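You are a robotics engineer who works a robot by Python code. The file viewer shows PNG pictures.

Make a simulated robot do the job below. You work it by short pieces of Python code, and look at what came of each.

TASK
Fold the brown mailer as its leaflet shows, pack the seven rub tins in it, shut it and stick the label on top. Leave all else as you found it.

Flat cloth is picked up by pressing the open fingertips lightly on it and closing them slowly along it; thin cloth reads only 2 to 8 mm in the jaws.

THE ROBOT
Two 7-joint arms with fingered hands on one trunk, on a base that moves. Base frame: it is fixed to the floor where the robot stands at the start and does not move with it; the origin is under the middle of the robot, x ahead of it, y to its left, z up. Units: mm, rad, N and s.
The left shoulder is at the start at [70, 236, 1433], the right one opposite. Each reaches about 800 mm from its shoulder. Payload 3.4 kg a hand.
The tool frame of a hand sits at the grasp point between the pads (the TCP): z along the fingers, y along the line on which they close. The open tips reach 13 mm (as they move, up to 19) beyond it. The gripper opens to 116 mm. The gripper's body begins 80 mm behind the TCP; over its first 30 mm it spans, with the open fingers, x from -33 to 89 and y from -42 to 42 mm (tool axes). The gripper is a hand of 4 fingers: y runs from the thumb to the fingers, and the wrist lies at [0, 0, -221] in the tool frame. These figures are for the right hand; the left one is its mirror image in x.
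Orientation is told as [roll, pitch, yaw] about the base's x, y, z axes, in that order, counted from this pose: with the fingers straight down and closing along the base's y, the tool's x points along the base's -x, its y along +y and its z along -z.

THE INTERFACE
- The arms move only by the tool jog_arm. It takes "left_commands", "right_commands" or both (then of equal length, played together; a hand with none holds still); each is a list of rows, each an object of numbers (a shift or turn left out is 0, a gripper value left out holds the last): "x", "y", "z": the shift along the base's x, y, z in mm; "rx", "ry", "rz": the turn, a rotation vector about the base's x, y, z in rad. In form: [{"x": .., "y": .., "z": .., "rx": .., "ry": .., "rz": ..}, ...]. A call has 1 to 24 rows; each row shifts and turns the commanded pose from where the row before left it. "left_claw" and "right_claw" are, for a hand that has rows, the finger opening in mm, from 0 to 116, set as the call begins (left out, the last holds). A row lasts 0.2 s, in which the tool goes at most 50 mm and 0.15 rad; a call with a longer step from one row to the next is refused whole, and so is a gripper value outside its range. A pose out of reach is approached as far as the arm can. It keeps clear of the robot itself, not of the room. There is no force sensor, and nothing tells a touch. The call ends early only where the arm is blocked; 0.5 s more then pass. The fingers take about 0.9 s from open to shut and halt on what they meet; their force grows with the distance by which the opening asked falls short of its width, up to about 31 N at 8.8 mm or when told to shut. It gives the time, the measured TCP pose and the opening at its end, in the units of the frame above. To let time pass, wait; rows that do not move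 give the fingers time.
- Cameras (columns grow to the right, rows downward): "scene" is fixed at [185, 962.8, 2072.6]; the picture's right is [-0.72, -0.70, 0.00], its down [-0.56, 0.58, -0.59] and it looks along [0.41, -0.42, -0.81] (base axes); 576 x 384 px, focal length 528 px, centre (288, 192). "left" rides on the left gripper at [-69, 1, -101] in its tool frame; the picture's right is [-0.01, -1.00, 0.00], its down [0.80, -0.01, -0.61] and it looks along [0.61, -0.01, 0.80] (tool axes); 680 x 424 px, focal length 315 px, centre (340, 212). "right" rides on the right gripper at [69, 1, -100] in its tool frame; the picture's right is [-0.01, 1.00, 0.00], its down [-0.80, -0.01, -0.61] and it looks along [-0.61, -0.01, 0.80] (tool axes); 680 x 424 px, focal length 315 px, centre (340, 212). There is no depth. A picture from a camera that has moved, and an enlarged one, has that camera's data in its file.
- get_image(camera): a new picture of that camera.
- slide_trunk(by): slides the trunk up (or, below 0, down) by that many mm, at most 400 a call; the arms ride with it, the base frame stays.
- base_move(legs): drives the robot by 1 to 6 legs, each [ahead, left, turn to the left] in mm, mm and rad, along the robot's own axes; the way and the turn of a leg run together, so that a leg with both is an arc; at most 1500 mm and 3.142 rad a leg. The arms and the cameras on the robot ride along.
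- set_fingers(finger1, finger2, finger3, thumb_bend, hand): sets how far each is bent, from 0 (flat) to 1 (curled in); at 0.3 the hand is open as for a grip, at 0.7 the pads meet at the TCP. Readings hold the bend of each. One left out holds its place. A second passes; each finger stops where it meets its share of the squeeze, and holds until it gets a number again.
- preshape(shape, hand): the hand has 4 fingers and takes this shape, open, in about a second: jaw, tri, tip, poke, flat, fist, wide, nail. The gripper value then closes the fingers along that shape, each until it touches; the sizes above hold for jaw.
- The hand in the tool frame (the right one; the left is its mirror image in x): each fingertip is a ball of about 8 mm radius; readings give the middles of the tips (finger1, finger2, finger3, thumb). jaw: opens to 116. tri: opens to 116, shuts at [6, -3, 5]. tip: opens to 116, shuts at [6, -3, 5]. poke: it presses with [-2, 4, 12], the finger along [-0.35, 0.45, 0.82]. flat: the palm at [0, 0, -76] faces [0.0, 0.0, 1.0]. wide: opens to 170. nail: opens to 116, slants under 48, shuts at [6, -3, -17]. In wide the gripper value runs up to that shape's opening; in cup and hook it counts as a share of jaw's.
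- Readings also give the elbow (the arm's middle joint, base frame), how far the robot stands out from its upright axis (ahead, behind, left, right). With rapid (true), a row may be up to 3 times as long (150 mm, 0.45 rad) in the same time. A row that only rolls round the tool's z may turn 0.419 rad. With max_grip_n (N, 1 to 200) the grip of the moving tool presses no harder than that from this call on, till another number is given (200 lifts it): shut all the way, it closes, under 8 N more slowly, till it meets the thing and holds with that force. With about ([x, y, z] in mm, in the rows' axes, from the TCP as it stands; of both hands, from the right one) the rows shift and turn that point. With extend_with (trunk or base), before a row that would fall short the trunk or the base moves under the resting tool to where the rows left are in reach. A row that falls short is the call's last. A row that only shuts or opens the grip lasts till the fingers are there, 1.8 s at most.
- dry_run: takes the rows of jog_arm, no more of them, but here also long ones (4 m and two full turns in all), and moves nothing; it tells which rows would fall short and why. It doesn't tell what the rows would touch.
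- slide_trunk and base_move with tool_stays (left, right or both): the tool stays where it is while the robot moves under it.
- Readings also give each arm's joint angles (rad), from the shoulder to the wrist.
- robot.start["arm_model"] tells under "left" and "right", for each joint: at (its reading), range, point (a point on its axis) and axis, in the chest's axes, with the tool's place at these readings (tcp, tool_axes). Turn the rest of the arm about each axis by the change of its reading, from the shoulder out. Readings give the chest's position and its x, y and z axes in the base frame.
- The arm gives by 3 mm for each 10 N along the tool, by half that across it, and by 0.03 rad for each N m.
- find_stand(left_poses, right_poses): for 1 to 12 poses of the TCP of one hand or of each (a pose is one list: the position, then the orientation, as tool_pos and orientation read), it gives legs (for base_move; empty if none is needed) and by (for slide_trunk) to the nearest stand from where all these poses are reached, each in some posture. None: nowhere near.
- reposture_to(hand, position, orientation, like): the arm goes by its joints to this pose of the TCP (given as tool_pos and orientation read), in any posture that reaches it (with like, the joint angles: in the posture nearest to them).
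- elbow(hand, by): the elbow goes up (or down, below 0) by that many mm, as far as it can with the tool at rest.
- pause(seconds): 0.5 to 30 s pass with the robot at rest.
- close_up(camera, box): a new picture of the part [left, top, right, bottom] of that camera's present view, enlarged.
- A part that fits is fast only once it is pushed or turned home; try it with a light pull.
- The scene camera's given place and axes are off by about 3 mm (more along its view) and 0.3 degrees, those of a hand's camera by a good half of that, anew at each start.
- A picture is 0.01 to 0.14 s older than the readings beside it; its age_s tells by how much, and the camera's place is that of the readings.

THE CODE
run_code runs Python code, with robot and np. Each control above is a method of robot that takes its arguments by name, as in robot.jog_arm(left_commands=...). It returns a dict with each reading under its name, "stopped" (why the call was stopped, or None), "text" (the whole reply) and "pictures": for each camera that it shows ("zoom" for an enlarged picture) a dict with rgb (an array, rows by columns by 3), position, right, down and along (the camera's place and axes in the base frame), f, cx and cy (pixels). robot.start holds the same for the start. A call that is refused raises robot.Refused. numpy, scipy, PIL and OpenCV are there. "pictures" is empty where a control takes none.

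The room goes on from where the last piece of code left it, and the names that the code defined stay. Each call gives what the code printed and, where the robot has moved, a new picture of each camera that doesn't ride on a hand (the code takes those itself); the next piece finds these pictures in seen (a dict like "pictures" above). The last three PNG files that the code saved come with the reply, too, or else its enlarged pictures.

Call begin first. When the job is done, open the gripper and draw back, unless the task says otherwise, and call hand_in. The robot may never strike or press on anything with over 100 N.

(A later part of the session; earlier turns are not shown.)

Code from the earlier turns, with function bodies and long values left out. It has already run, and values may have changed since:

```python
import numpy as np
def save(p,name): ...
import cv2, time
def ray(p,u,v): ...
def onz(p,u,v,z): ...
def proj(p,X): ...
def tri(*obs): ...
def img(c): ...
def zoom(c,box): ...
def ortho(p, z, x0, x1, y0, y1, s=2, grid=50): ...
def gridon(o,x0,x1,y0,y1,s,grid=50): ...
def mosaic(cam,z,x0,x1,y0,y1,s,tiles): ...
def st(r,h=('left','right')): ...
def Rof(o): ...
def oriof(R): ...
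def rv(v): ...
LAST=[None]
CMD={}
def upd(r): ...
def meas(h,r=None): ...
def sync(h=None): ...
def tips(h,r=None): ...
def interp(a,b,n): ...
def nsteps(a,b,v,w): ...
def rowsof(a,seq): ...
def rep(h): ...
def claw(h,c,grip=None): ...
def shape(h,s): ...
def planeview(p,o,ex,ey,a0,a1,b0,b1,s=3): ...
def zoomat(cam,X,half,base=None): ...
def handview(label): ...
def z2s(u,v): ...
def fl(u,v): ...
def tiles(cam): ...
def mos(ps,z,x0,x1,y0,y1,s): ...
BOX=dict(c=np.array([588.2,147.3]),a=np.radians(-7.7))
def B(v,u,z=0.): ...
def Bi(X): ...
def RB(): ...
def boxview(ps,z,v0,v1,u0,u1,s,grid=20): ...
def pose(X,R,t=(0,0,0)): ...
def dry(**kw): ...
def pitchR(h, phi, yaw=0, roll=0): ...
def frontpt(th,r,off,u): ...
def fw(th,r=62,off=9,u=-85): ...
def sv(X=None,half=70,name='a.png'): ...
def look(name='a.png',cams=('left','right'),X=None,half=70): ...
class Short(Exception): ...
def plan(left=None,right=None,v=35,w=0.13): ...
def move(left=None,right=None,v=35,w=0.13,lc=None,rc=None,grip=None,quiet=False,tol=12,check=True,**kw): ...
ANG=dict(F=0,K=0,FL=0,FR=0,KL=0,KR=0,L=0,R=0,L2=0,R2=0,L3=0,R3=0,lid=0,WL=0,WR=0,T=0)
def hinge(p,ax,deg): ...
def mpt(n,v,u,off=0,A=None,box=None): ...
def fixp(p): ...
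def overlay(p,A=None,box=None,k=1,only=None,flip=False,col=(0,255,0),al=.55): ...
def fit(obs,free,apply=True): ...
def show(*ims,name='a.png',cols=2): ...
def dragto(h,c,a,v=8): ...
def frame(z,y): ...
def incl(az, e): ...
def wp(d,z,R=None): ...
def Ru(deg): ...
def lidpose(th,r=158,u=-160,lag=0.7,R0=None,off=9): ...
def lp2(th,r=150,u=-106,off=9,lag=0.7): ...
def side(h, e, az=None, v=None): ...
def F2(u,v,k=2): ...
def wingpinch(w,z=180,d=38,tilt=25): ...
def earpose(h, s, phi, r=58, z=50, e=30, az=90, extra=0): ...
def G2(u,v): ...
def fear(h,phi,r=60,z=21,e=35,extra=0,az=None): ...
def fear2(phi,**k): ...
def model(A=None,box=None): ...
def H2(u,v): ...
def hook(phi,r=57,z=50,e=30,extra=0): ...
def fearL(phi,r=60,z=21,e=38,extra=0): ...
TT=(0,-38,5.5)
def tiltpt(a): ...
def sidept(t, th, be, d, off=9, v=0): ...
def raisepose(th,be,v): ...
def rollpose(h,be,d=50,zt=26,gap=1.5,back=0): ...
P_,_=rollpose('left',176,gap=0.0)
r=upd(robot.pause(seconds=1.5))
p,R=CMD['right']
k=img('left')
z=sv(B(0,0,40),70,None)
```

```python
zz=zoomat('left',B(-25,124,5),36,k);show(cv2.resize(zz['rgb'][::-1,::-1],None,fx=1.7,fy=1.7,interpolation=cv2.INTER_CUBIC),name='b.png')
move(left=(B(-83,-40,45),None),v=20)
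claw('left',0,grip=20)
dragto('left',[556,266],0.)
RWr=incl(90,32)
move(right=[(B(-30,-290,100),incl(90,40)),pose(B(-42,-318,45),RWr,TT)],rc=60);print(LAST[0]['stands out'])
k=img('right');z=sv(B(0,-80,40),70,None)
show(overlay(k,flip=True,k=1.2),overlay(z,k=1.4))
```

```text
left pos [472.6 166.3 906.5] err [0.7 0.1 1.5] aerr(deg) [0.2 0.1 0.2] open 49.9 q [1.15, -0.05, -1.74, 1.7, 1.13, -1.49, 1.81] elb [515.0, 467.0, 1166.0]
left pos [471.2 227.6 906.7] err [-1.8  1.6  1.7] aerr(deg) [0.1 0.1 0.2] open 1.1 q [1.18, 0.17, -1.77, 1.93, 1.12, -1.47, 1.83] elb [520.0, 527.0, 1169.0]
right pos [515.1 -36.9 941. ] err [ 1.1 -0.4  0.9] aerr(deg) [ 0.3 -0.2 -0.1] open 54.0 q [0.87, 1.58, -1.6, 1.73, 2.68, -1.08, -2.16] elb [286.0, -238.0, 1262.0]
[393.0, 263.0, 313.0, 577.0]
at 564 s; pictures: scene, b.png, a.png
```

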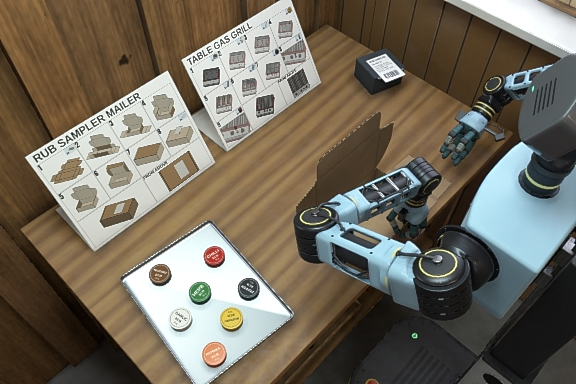

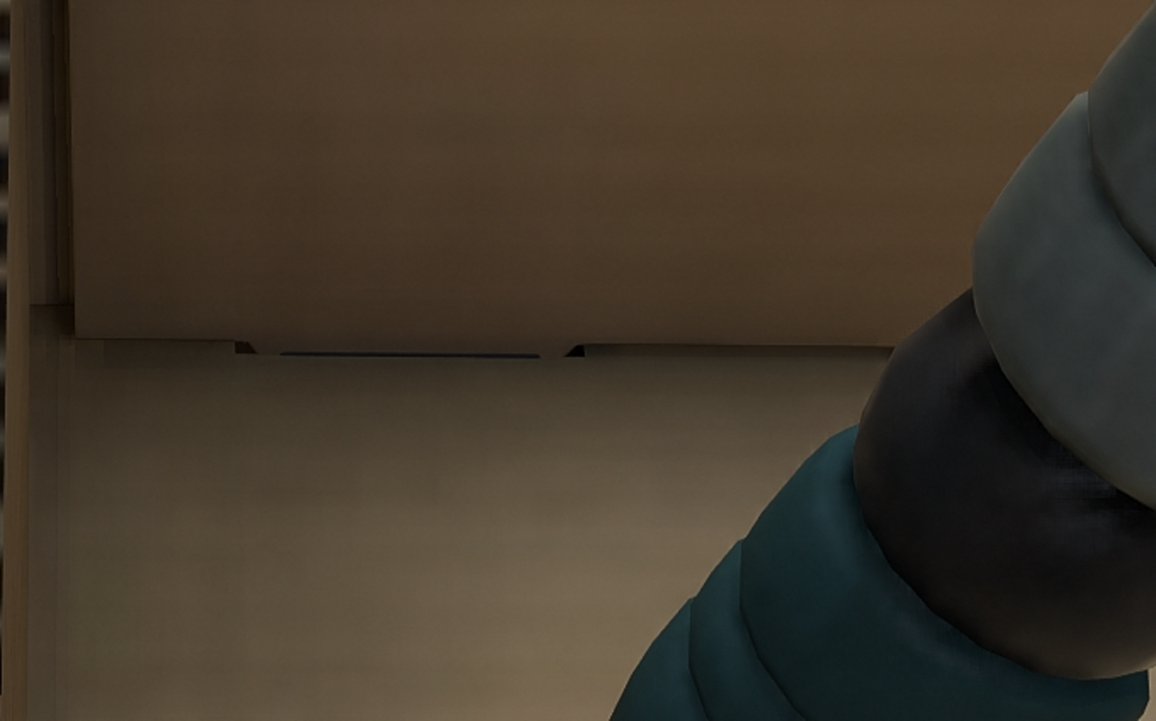

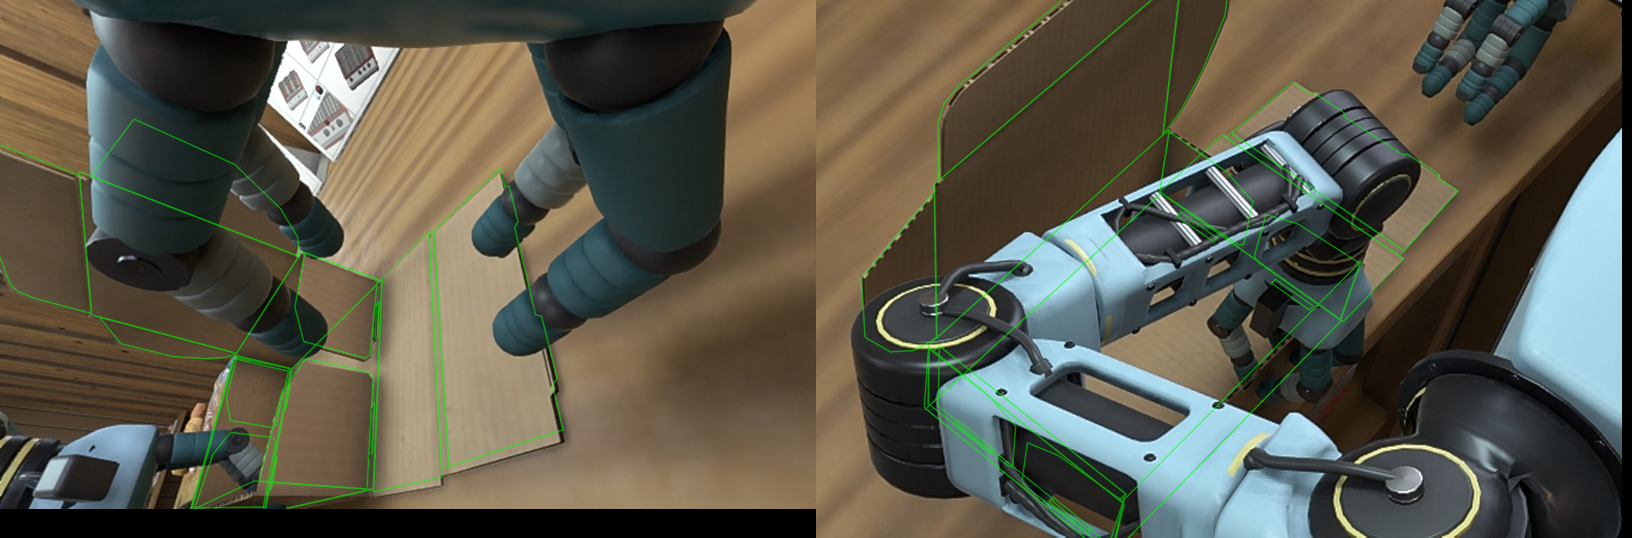

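```python
BOX['c']=np.array([554.5,266.5])
claw('right',70,grip=200);print(claw('right',60))
move(right=pose(B(-42,-305,11),RWr,TT),v=12)
p0=CMD['left'][0].copy()
def tilt2(a):
    a=np.radians(a);d=165;h=39.5
    return p0+np.array([d*(1-np.cos(a))+h*np.sin(a),0,d*np.sin(a)+h*(np.cos(a)-1)])
move(left=[(tilt2(a),None) for a in (5,10,15)],v=8)
k=img('right');z=sv(B(0,-150,40),60,None);show(overlay(k,flip=True,k=1.2),overlay(z,k=1.4))
```

```text
59.6
right pos [512.3 -22.7 906.4] err [-0.2  0.3  0.3] aerr(deg) [ 0.2 -0.1  0.1] open 59.6 q [0.81, 1.5, -1.62, 1.68, 2.7, -1.01, -2.22] elb [302.0, -236.0, 1247.0]
left pos [487.9 226.2 947.2] err [-0.9  0.2  0.8] aerr(deg) [0.2 0.4 0.3] open 0.9 q [1.25, 0.18, -1.69, 1.95, 1.22, -1.53, 1.8] elb [527.0, 531.0, 1193.0]
at 569 s; pictures: scene, a.png
```

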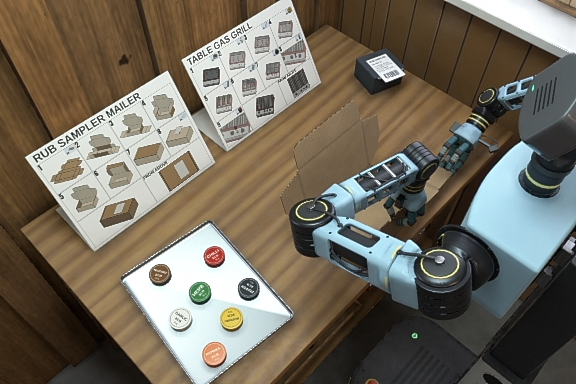

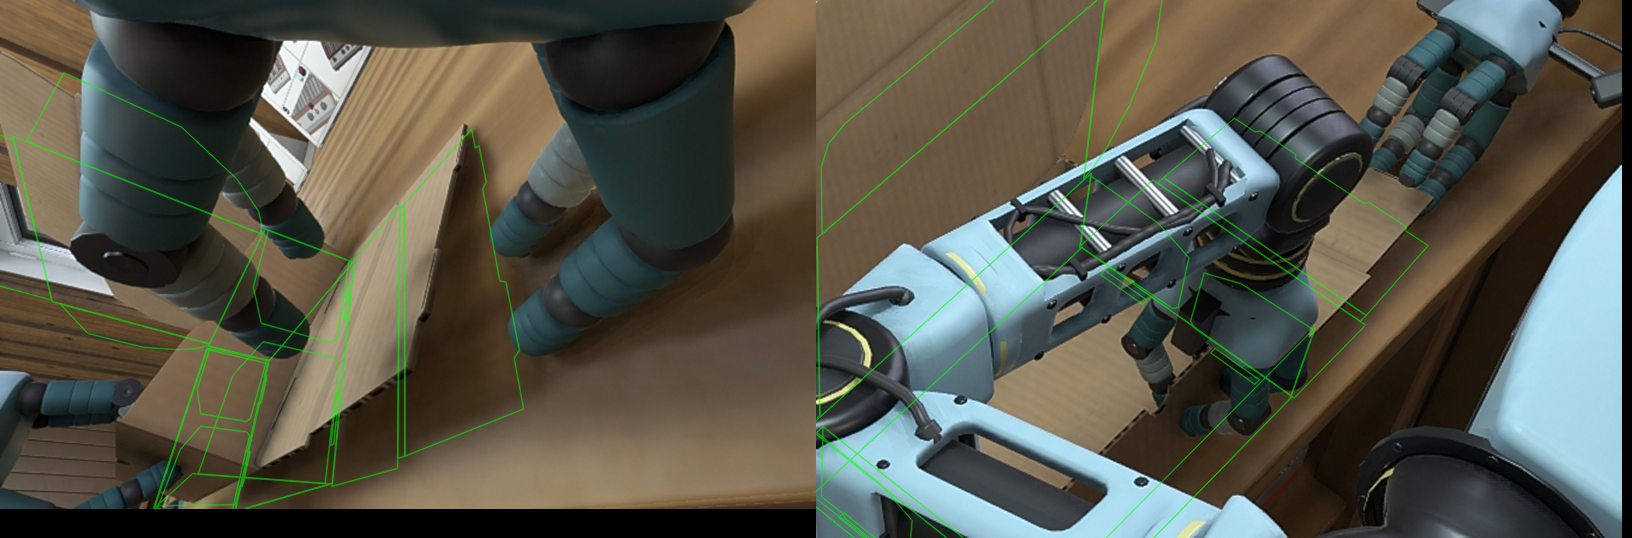

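```python
move(right=pose(B(-38,-258,11),RWr,TT),v=12)
move(left=[(tilt2(a),None) for a in (10,5,0.3)],v=8)
claw('left',50,grip=200)
move(left=[(B(-83,-40,110),None),(B(-10,10,115),pitchR('left',0))])
claw('left',116)
move(left=(B(-5,28,28),None));move(left=(B(-5,28,8),None),v=6)
k=img('right');z=sv(B(0,-100,40),60,None);show(overlay(k,dict(R=8),flip=True,k=1.7),overlay(z,dict(R=8),k=2),cols=1)
```

```text
right pos [516.6  24.2 906.7] err [0.1 0.2 0.6] aerr(deg) [ 0.1 -0.1  0.1] open 59.6 q [0.81, 1.46, -1.61, 1.79, 2.65, -0.88, -2.13] elb [305.0, -235.0, 1238.0]
left pos [471.2 227.6 907.3] err [-2.   1.6  1.4] aerr(deg) [0.2 0.2 0.3] open 0.9 q [1.18, 0.17, -1.77, 1.93, 1.12, -1.47, 1.83] elb [520.0, 525.0, 1173.0]
left pos [543.5 276.  976.7] err [-1.  -0.5  1.7] aerr(deg) [ 0.1 -0.2 -0. ] open 49.5 q [1.43, 0.37, -1.71, 1.98, 1.37, -1.45, 0.06] elb [531.0, 580.0, 1241.0]
left pos [546.4 294.  889.6] err [-3.1 -0.5  1.6] aerr(deg) [0.1 0.1 0.1] open 115.8 q [1.32, 0.39, -1.86, 1.88, 1.22, -1.3, 0.02] elb [525.0, 585.0, 1204.0]
left pos [547.7 294.9 873.6] err [-1.8  0.4  5.6] aerr(deg) [ 0.  -0.1  0. ] open 115.8 q [1.29, 0.37, -1.87, 1.84, 1.19, -1.27, 0.01] elb [521.0, 582.0, 1195.0]
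at 580 s; pictures: scene, a.png
```

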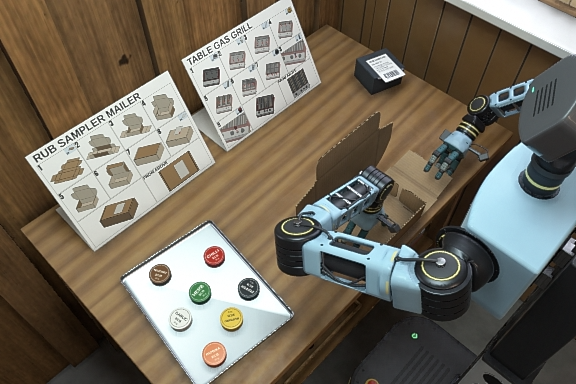

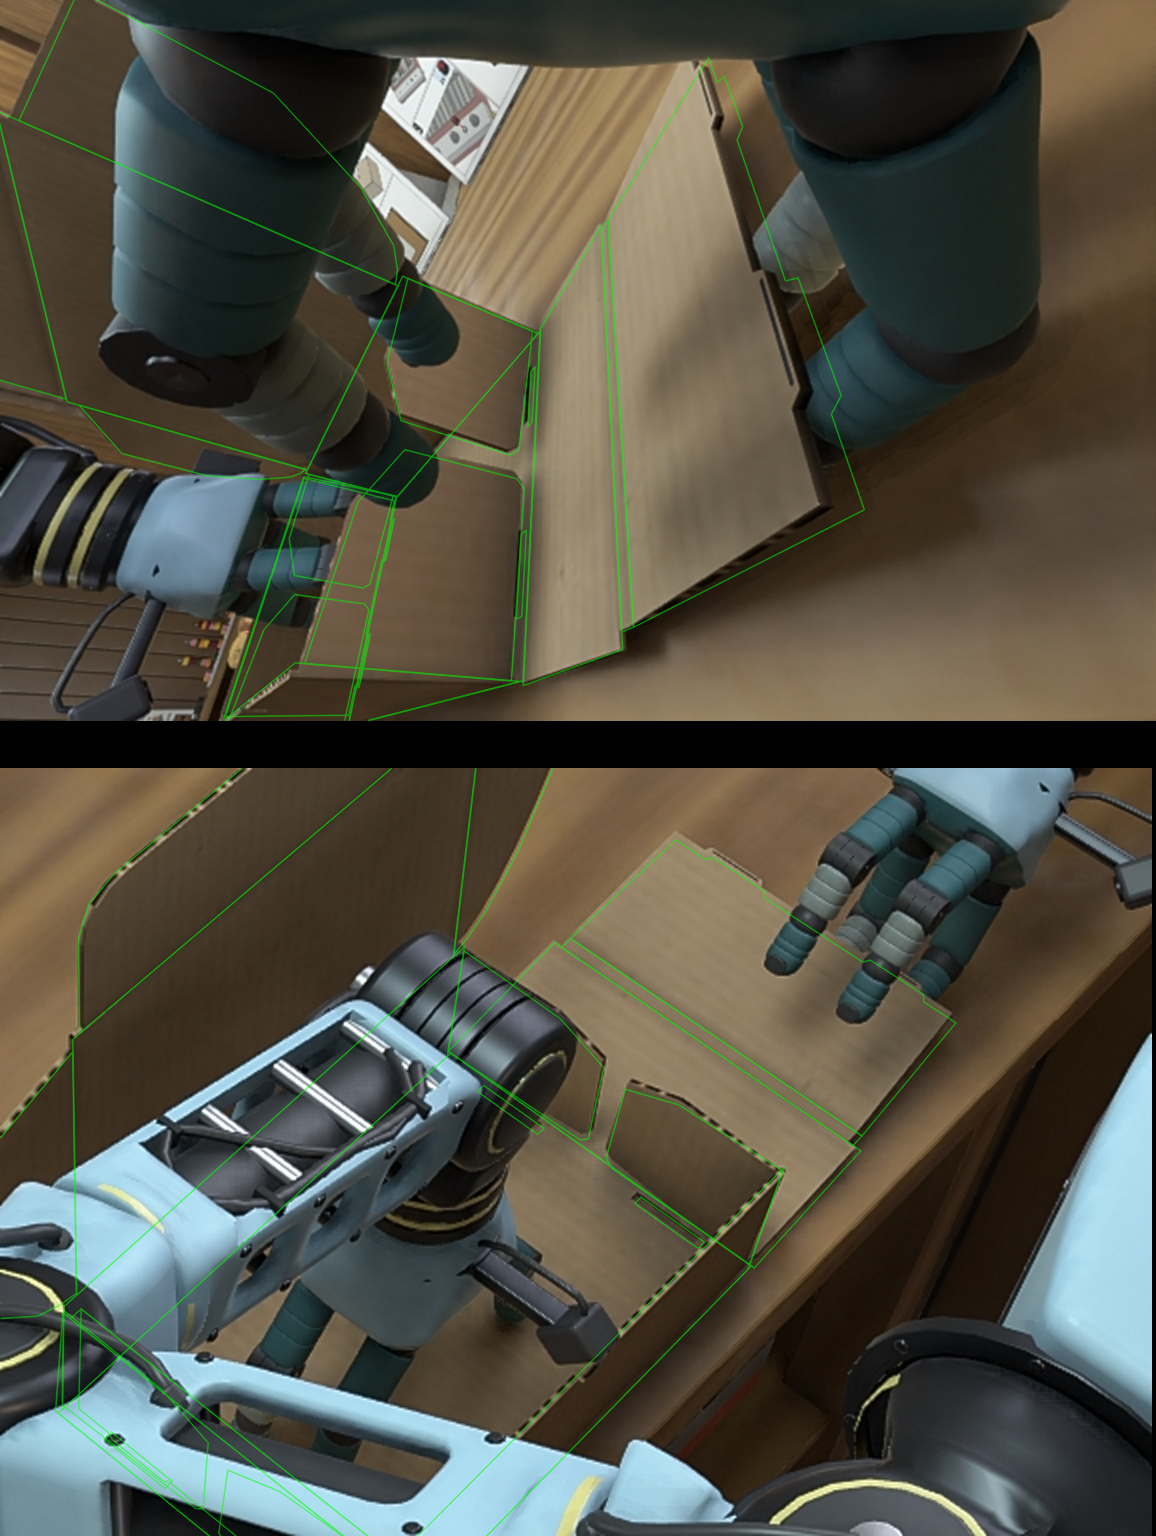

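```python
BOX['c']=np.array([555.5,266.5])
def raisepose(th,be,v): return pose(sidept(-1,th,be,46,v=v),RWr,TT)
move(right=[raisepose(10,8,-36),raisepose(20,15,-30),raisepose(35,18,-22),raisepose(50,18,-15),raisepose(62,20,-8)],v=10)
k0=img('right');z0=sv(B(0,-100,60),60,None);A0=dict(R=62,R2=10,R3=10)
move(right=[raisepose(80,20,0),raisepose(90,22,0)],v=8)
k=img('right');z=sv(B(0,-100,60),60,None);A=dict(R=90,R2=11,R3=11)
show(overlay(k0,A0,flip=True,k=1.2),overlay(z0,A0,k=1.4),overlay(k,A,flip=True,k=1.2),overlay(z,A,k=1.4))
```

```text
right pos [ 548.9   96.9 1015.6] err [ 1.4 -1.7  2.1] aerr(deg) [ 0.2 -0.1 -0.2] open 59.7 q [0.96, 1.5, -1.44, 2.09, 2.44, -0.83, -1.61] elb [309.0, -233.0, 1253.0]
right pos [ 557.1  161.8 1024.9] err [1.6 0.1 0.6] aerr(deg) [-0.  -0.2 -0.1] open 60.2 q [0.99, 1.35, -1.42, 2.16, 2.25, -0.71, -1.33] elb [344.0, -227.0, 1236.0]
at 587 s; pictures: scene, a.png
```

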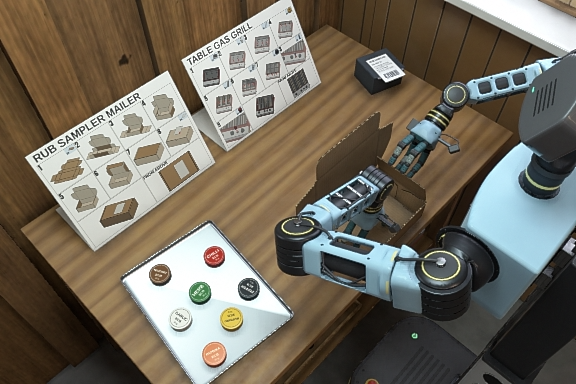

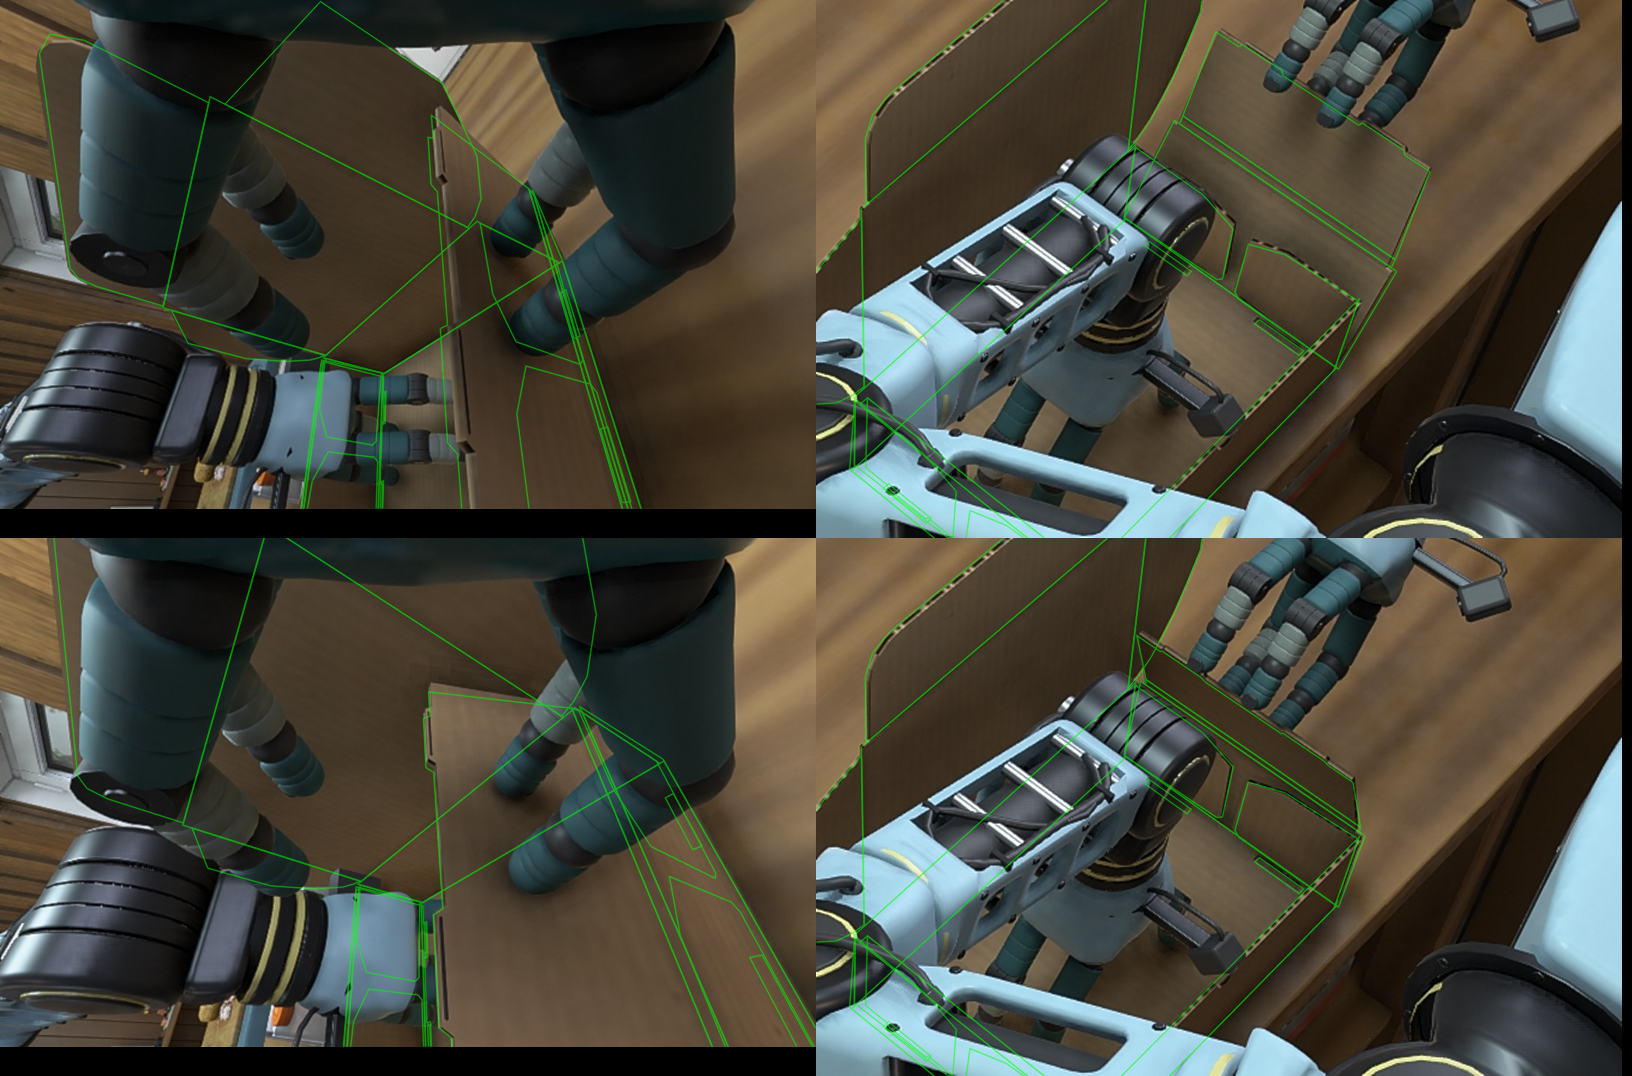

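```python
move(right=[raisepose(90,38,0),raisepose(90,55,0)],v=6)
upd(robot.pause(seconds=8))
move(right=[raisepose(90,25,0),raisepose(75,18,0),raisepose(58,18,0)],v=10)
p,R=CMD['right'];move(right=(p+RB()@[0,-55,5],R))
P_,op=rollpose('right',55);print(op,P_)
move(right=(P_[0]+RB()@[0,-115,10],P_[1]),lc=None,rc=op);print(LAST[0]['stands out'])
move(right=[(P_[0]+RB()@[0,-65,8],None),(P_[0]+RB()@[0,-30,8],None),P_],v=8)
ims=[overlay(img('right'),dict(R=90,R2=27,R3=27),flip=True)]
for be in (64,72,80,88,96,104,112,120):
    P_,op=rollpose('right',be)
    r=move(right=P_,rc=op,grip=15,v=8,w=0.05,quiet=True)
    print(be,round(op,1),r['right_opening'],meas('right')[0]-CMD['right'][0])
    if be in (88,120): ims.append(overlay(img('right'),dict(R=90,R2=be/2,R3=be/2),flip=True))
ims.append(overlay(sv(B(0,-100,60),45,None),dict(R=90,R2=60,R3=60)))
show(*ims)
```

```text
right pos [ 555.7  186.6 1011.9] err [ 0.2 -0.4  0.4] aerr(deg) [-0.1 -0.2 -0. ] open 60.2 q [0.98, 1.26, -1.45, 2.15, 2.16, -0.65, -1.26] elb [359.0, -215.0, 1221.0]
right pos [ 557.4   89.7 1009.8] err [1.9 0.7 0.9] aerr(deg) [ 0.2 -0.2 -0.2] open 60.0 q [0.89, 1.48, -1.37, 2.04, 2.45, -0.86, -1.63] elb [314.0, -234.0, 1250.0]
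right pos [ 556.7   34.6 1014.3] err [1.2 0.6 0.4] aerr(deg) [ 0.2 -0.2 -0.1] open 60.0 q [0.87, 1.57, -1.34, 1.95, 2.55, -1.0, -1.77] elb [295.0, -238.0, 1266.0]
88.90748090182748 (array([555.5, 145.4, 934.9]), array([[-1. ,  0. ,  0. ],
       [ 0. ,  0.5,  0.9],
       [ 0. ,  0.9, -0.5]]))
right pos [556.3  29.5 945. ] err [ 0.8 -0.9  0.1] aerr(deg) [ 0.3 -0.2 -0.3] open 88.2 q [0.74, 1.42, -1.4, 1.73, 2.66, -0.99, -2.03] elb [317.0, -229.0, 1230.0]
[408.0, 263.0, 370.0, 563.0]
right pos [555.7 145.1 936.2] err [ 0.2 -0.3  1.3] aerr(deg) [ 0.3 -0.1 -0.4] open 88.3 q [0.84, 1.24, -1.52, 1.91, 2.51, -0.68, -1.81] elb [350.0, -214.0, 1200.0]
64 86.3 86.3 [ 0.8 -2.1  1.1]
72 83.5 83.1 [ 1.5 -1.6 -0.9]
80 80.2 79.0 [ 0.5 -2.3  0.3]
88 76.5 76.0 [ 2.2 -0.7  1.1]
96 72.4 72.3 [ 1.4 -1.5  0.8]
104 67.9 69.2 [ 1.5 -0.1  0.5]
112 63.0 64.2 [ 0.1 -1.5  1.5]
120 57.7 58.5 [ 0.6 -1.1  0.5]
at 613 s; pictures: scene, a.png
```

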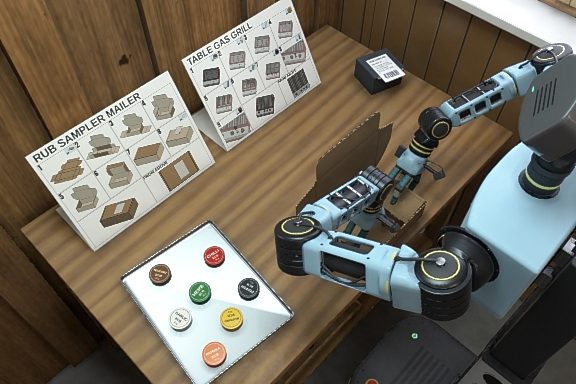

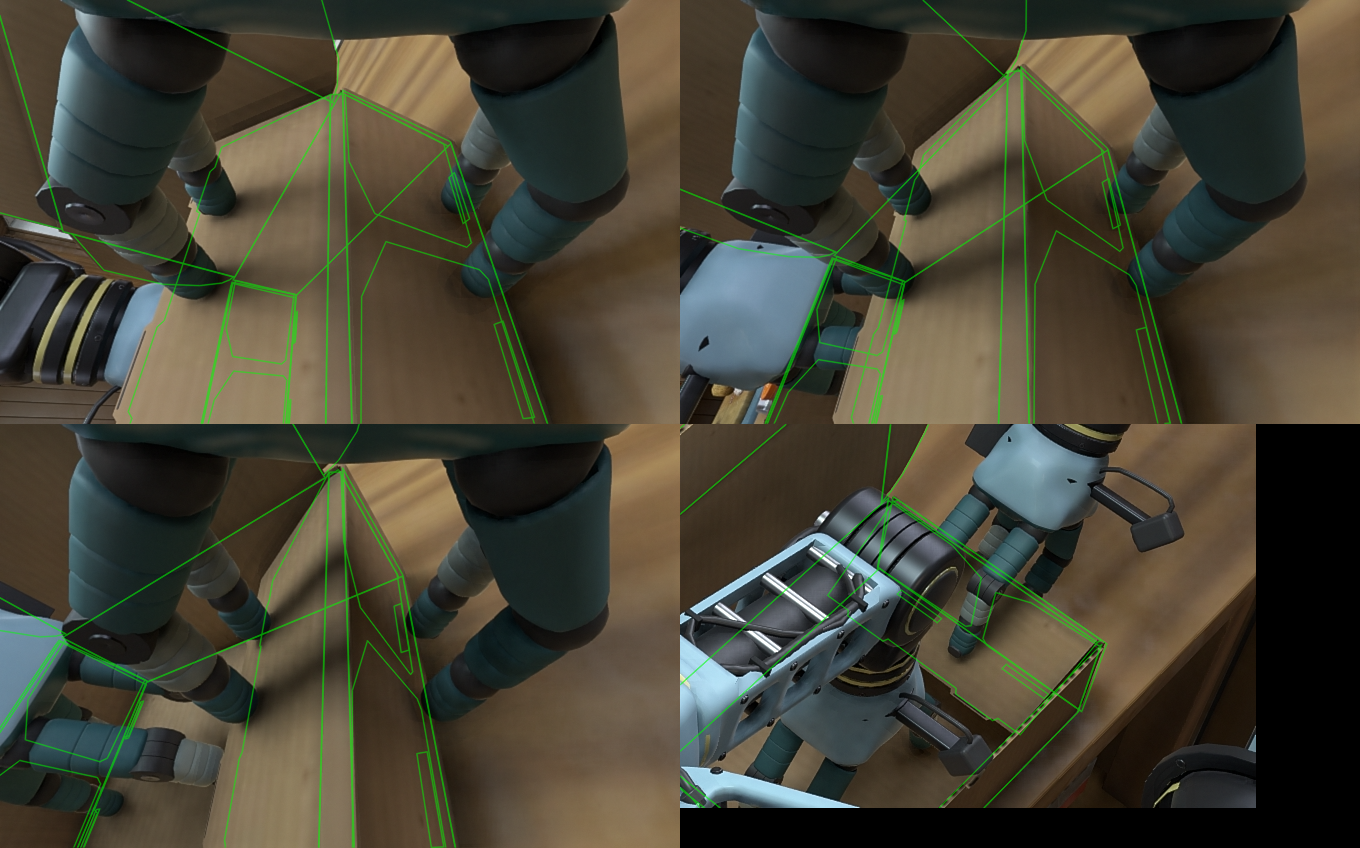

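```python
ims=[]
for be in (128,136,144,151,158,165):
    P_,op=rollpose('right',be,gap=0.5)
    r=move(right=(P_[0]+[0,0,max(0,(be-144)/7)],P_[1]),rc=op,grip=15,v=8,w=0.05,quiet=True)
    print(be,round(op,1),r['right_opening'],meas('right')[0]-CMD['right'][0])
ims.append(overlay(img('right'),dict(R=90,R2=82,R3=82),flip=True))
P_,_=rollpose('right',175,gap=0.0)
r=move(right=(P_[0]+[0,1,5],P_[1]),v=4,w=0.05)
print([Bi(t) for t in tips('right')])
claw('right',0,grip=200);r=upd(robot.pause(seconds=1.5));rep('right')
print([Bi(t) for t in tips('right')],r['right_bend'])
ANG.update(R=90,R2=90,R3=90)
ims.append(overlay(img('right'),flip=True));ims.append(overlay(sv(B(0,-100,30),35,None),al=.25))
show(*ims)
```

```text
128 51.3 51.0 [ 0.5 -0.8  1.5]
136 45.4 42.5 [0.5 0.2 0.5]
144 39.2 38.2 [ 2.4 -1.4  0.8]
151 33.6 28.4 [ 0.3 -0.5  0.6]
158 27.8 24.9 [ 1.  -0.2  0.1]
165 21.9 23.6 [1.4 0.7 0.6]
right pos [555.8 144.5 899. ] err [0.3 2.5 1.4] aerr(deg) [ 0.6 -0.4  0.3] open 24.1 q [1.35, 0.83, -1.88, 2.09, 1.2, -1.16, -0.22] elb [464.0, -148.0, 1228.0]
[array([ -18.8, -103.7,   37.6]), array([  18.6, -104.6,   37.7]), array([  20.2, -138.3,   33.9]), array([ -19. , -137.7,   34.4])]
right pos [556.1 141.4 897.4] err [ 0.6 -0.6 -0.2] aerr(deg) [ 0.1 -0.3  0. ] open 17.5 q [1.35, 0.82, -1.89, 2.09, 1.2, -1.17, -0.22] elb [466.0, -149.0, 1229.0]
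[array([ -18.6, -114.9,   36.9]), array([  19.8, -116.7,   37.6]), array([  18.6, -134.8,   34.8]), array([ -18.8, -135.2,   36.1])] [0.71, 0.71, 0.69, 0.65]
at 624 s; pictures: scene, a.png
```

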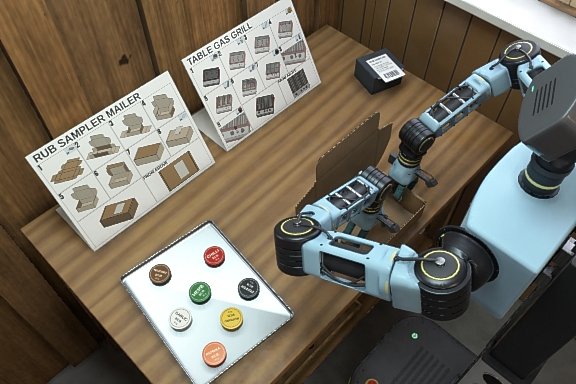

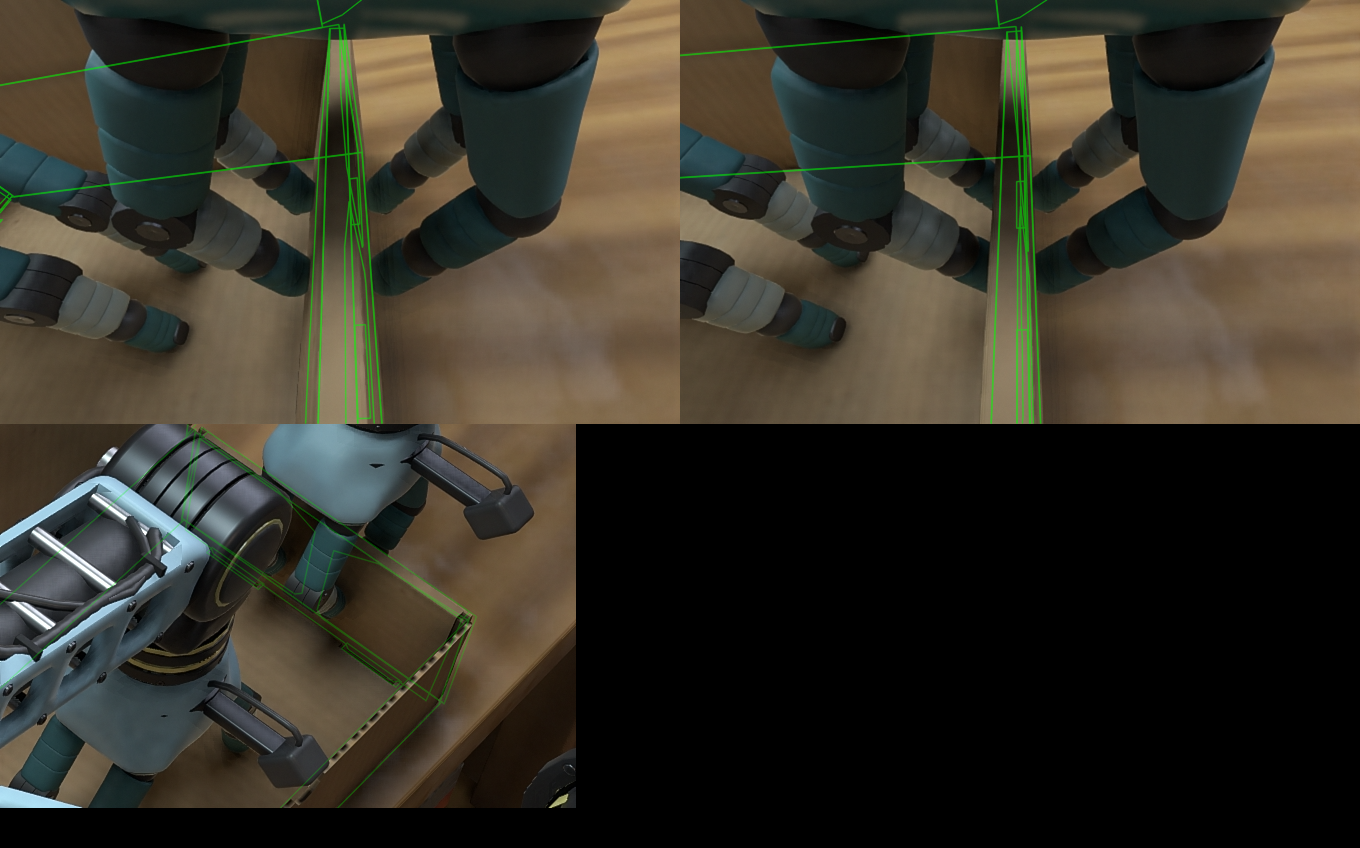

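```python
upd(robot.pause(seconds=4))
claw('right',40)
p,R=CMD['right'];move(right=(p+[0,0,80],R),v=15)
move(right=(B(-30,-220,150),pitchR('right',0,0,15)))
p,R=CMD['left'];move(left=(p+[0,0,110],R))
move(left=(B(-20,20,125),pitchR('left',0,-90)),lc=116)
k=img('left');zr=zoomat('left',B(0,-124,8),50,k)
move(left=(B(-20,-10,125),pitchR('left',0,90)))
k=img('left');zl=zoomat('left',B(0,124,8),50,k)
move(left=(B(-40,230,160),pitchR('left',0,0)))
z=sv(B(0,0,60),60,None)
show(zr['rgb'][::-1,::-1],zl['rgb'][::-1,::-1],name='b.png')
show(overlay(z,k=2,al=.3))
```

```text
right pos [555.1 142.7 979.5] err [-0.4  0.7  1.9] aerr(deg) [ 0.2 -0.5  0.1] open 40.0 q [1.51, 0.89, -1.79, 2.22, 1.38, -1.31, -0.22] elb [458.0, -158.0, 1260.0]
right pos [ 526.2   45.8 1009.4] err [ 0.7 -0.7 -0.6] aerr(deg) [ 0.2 -0.5  0.2] open 40.0 q [1.51, 1.48, -1.73, 2.39, 1.57, -1.22, -0.69] elb [320.0, -234.0, 1270.0]
left pos [548.3 294.2 979.4] err [-1.2 -0.3  1.4] aerr(deg) [ 0.2 -0.1  0.1] open 116.0 q [1.44, 0.44, -1.7, 2.02, 1.38, -1.46, 0.04] elb [525.0, 598.0, 1241.0]
left pos [532.9 287.5 987.1] err [-2.6  1.   2.1] aerr(deg) [ 0.2 -0.  -0. ] open 116.0 q [1.53, 0.4, -1.76, 2.05, 1.44, -1.41, -1.47] elb [531.0, 589.0, 1261.0]
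left pos [533.5 257.5 986.4] err [-2.   1.   1.4] aerr(deg) [0.4 0.2 0. ] open 116.0 q [1.37, 0.3, -1.62, 1.96, 1.35, -1.55, 1.66] elb [531.0, 558.0, 1220.0]
left pos [ 514.4  498.  1020.6] err [-1.1  1.5  0.6] aerr(deg) [-0.2 -0.1  0.3] open 116.0 q [1.47, 1.31, -1.64, 2.47, 1.42, -1.48, -0.4] elb [367.0, 762.0, 1272.0]
at 647 s; pictures: scene, b.png, a.png
```

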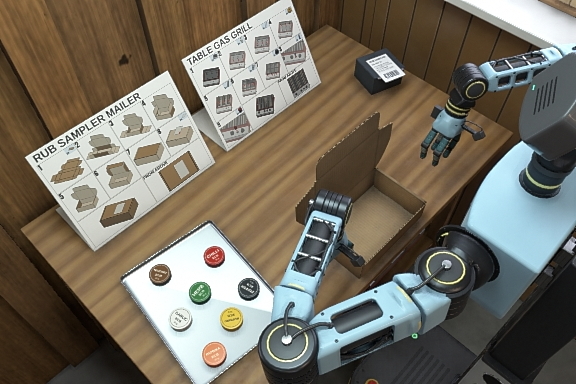

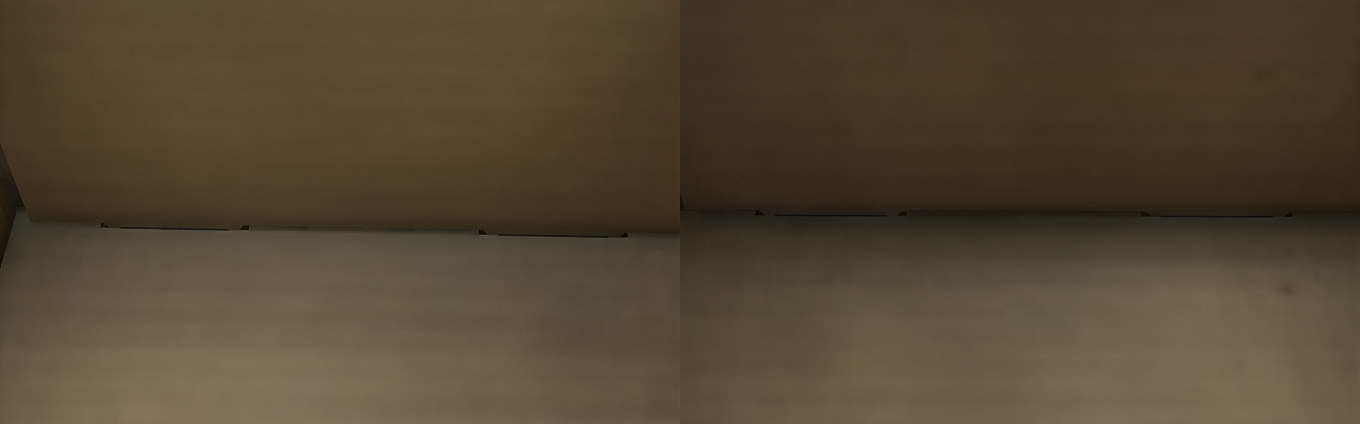

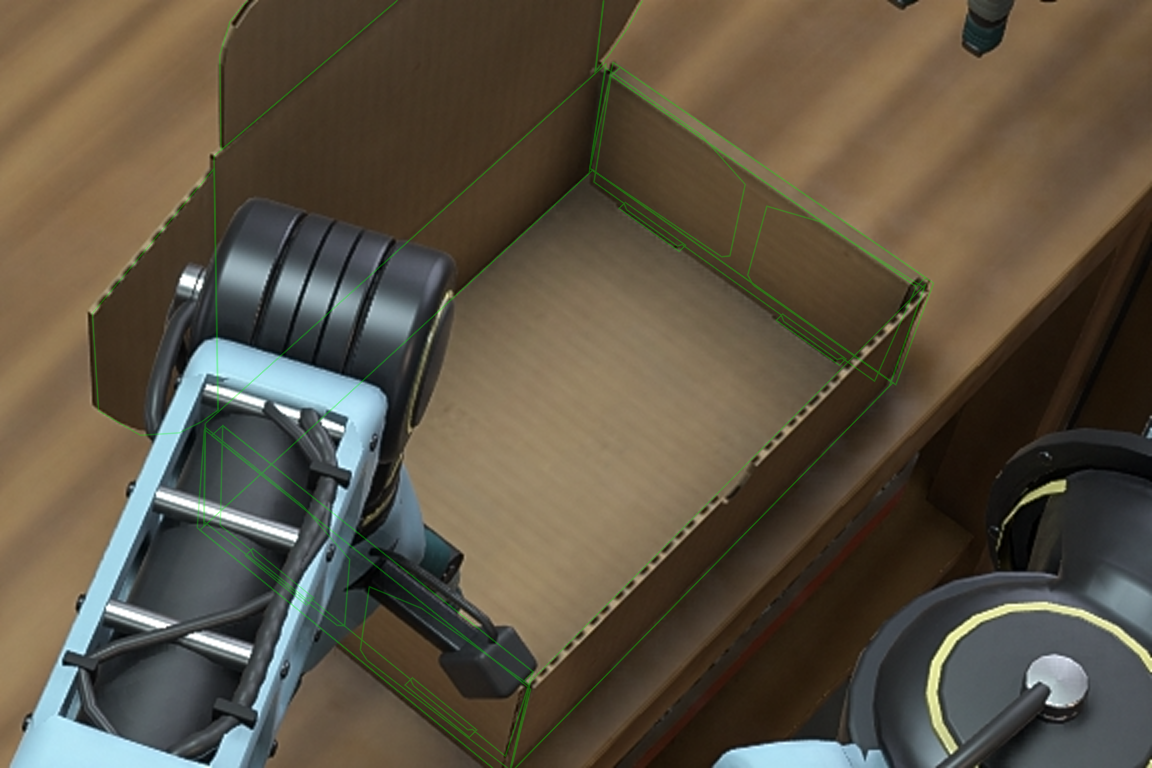

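```python
ANG.update(K=87.5,F=90.5)
move(left=(np.array([560,600,1010.]),Rof([0,0,-np.pi])))
k=img('left');zt=zoom('scene',[115,225,295,375]);zt=fixp(zt)
show(cv2.resize(zt['rgb'],None,fx=2,fy=2,interpolation=cv2.INTER_CUBIC),name='b.png')
show(cv2.resize(k['rgb'][::-1,::-1],None,fx=2,fy=2,interpolation=cv2.INTER_CUBIC))
```

```text
left pos [ 559.8  600.  1009.3] err [-0.2  0.  -0.7] aerr(deg) [0.  0.  0.3] open 116.0 q [1.43, 1.51, -1.61, 2.23, 1.45, -1.43, -0.83] elb [316.0, 780.0, 1278.0]
at 649 s; pictures: scene, b.png, a.png
```

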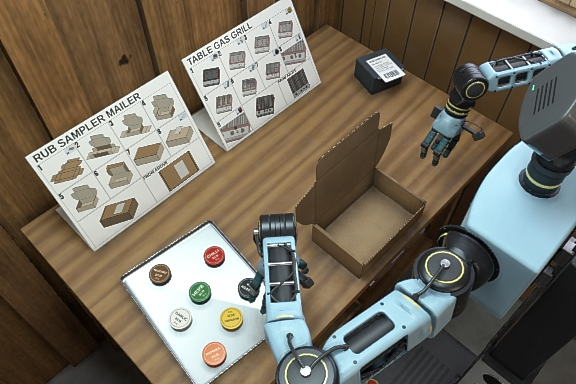

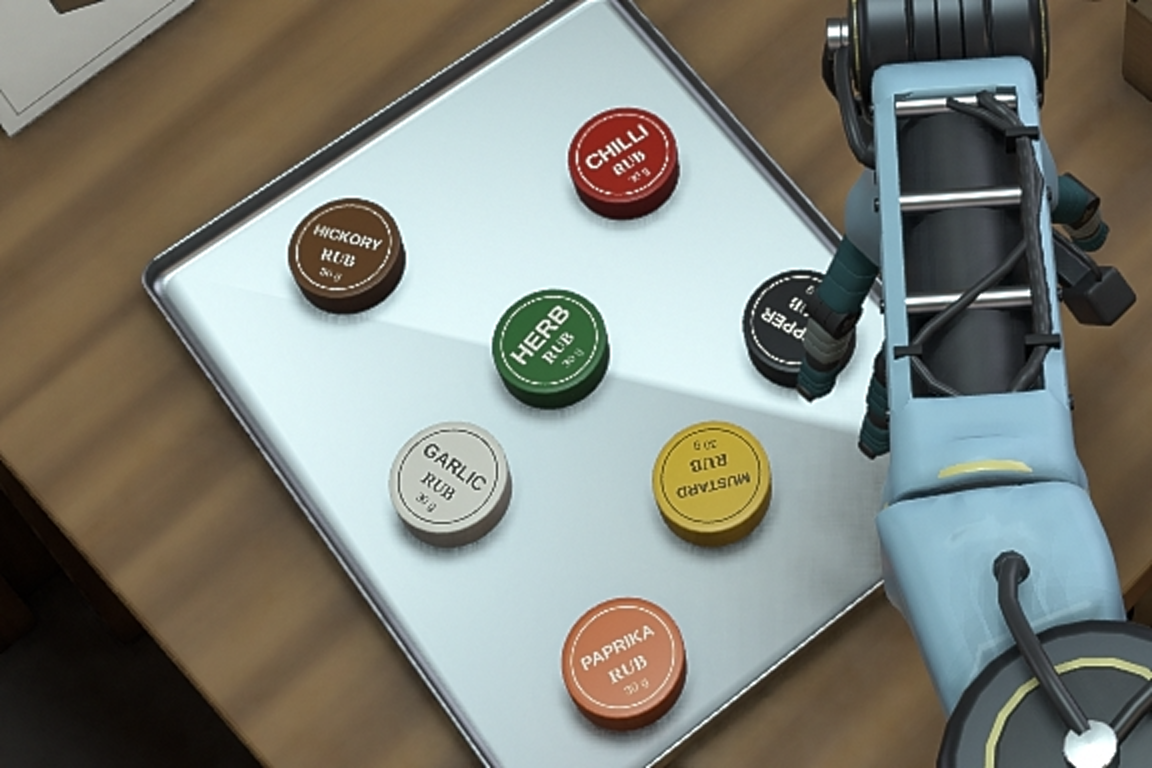

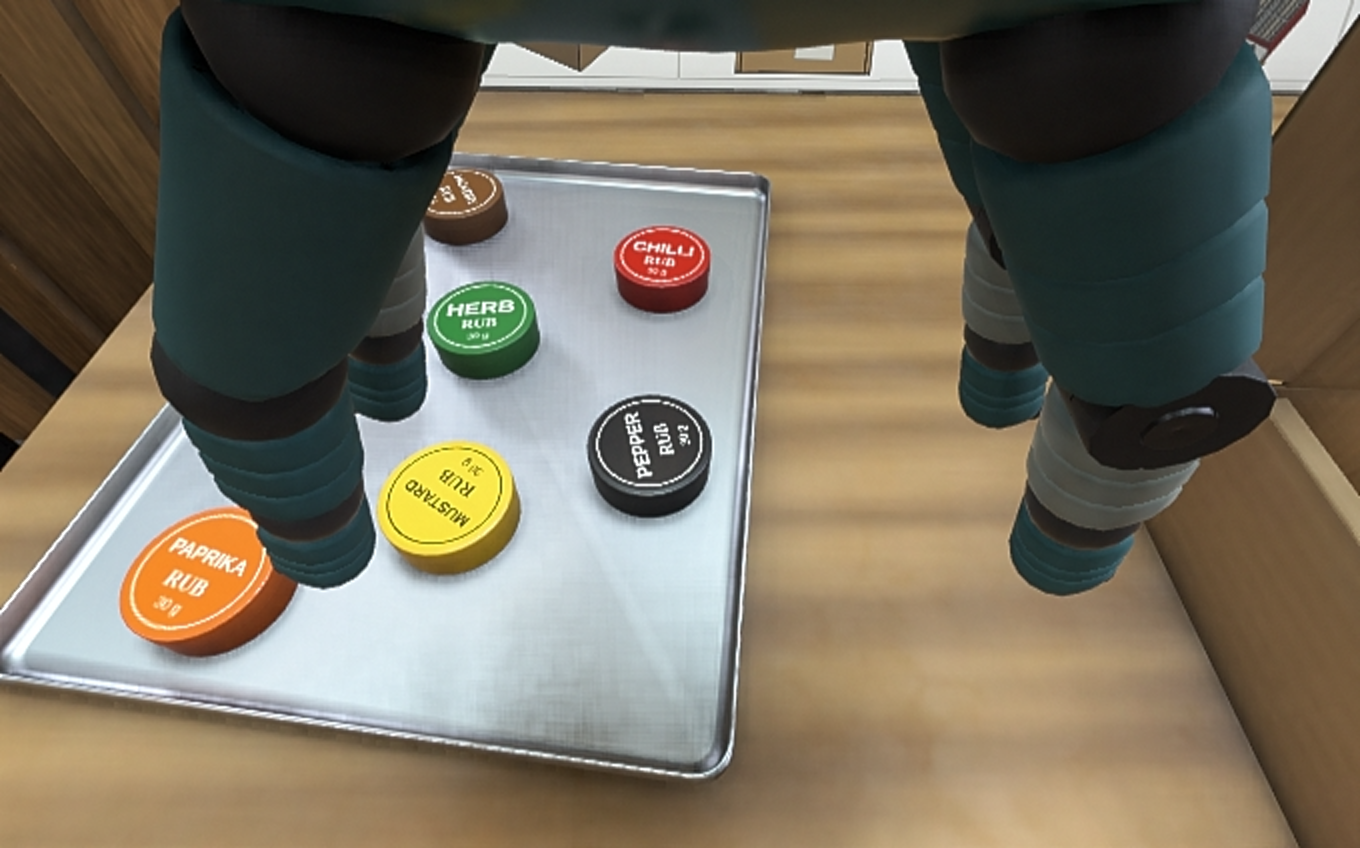

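```python
sc=dict(chilli=(623,156),hickory=(345,249),herb=(550,341),garlic=(449,477),mustard=(712,475),paprika=(623,654),pepper=(797,321))
lc_=dict(chilli=(662,256),herb=(481,317),mustard=(445,498),pepper=(650,441))
for n in lc_: print(n,tri((zt,sc[n][0]/2,sc[n][1]/2),(k,*F2(*lc_[n]))))
TZ=881
TIN={n:onz(zt,u/2,v/2,TZ) for n,(u,v) in sc.items()}
for n in TIN: print(n,TIN[n])
a=onz(k,*F2(588,447),TZ);b=onz(k,*F2(712,440),TZ);print('dia',np.linalg.norm(a-b))
a=onz(k,*F2(650,489),TZ);b=onz(k,*F2(650,394),TZ);print('dia',np.linalg.norm(a-b),a)
for zb in (860,862,864,866): print(zb,onz(k,*F2(650,517),zb))
print('tray',[onz(zt,u/2,v/2,875) for u,v in [(143,278),(620,-8)]],onz(k,*F2(725,772),875),onz(k,*F2(768,175),875),onz(k,*F2(0,675),875))
```

```text
chilli (array([781.3, 614.9, 884.3]), [1.7, 1.7])
herb (array([730.8, 706.4, 883.5]), [1.2, 1.2])
mustard (array([624.2, 698.7, 882.8]), [0.1, 0.1])
pepper (array([654.8, 615.8, 880.7]), [1.6, 1.6])
chilli [782.  615.5 881. ]
hickory [840.7 744.7 881. ]
herb [730.9 706.7 881. ]
garlic [711.9 784.  881. ]
mustard [624.8 698.3 881. ]
paprika [590.9 782.8 881. ]
pepper [653.4 617.  881. ]
dia 55.40895296033102
dia 52.58896757415627 [631.1 613.7 881. ]
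860 [629.3 614.4 860. ]
862 [628.2 614.3 862. ]
864 [627.1 614.2 864. ]
866 [626. 614. 866.]
tray [array([902.5, 822.2, 875. ]), array([860.2, 550. , 875. ])] [526.3 584.5 875. ] [882.1 545.7 875. ] [553.1 844.1 875. ]
at 649 s; pictures: none, as the robot has not moved
```

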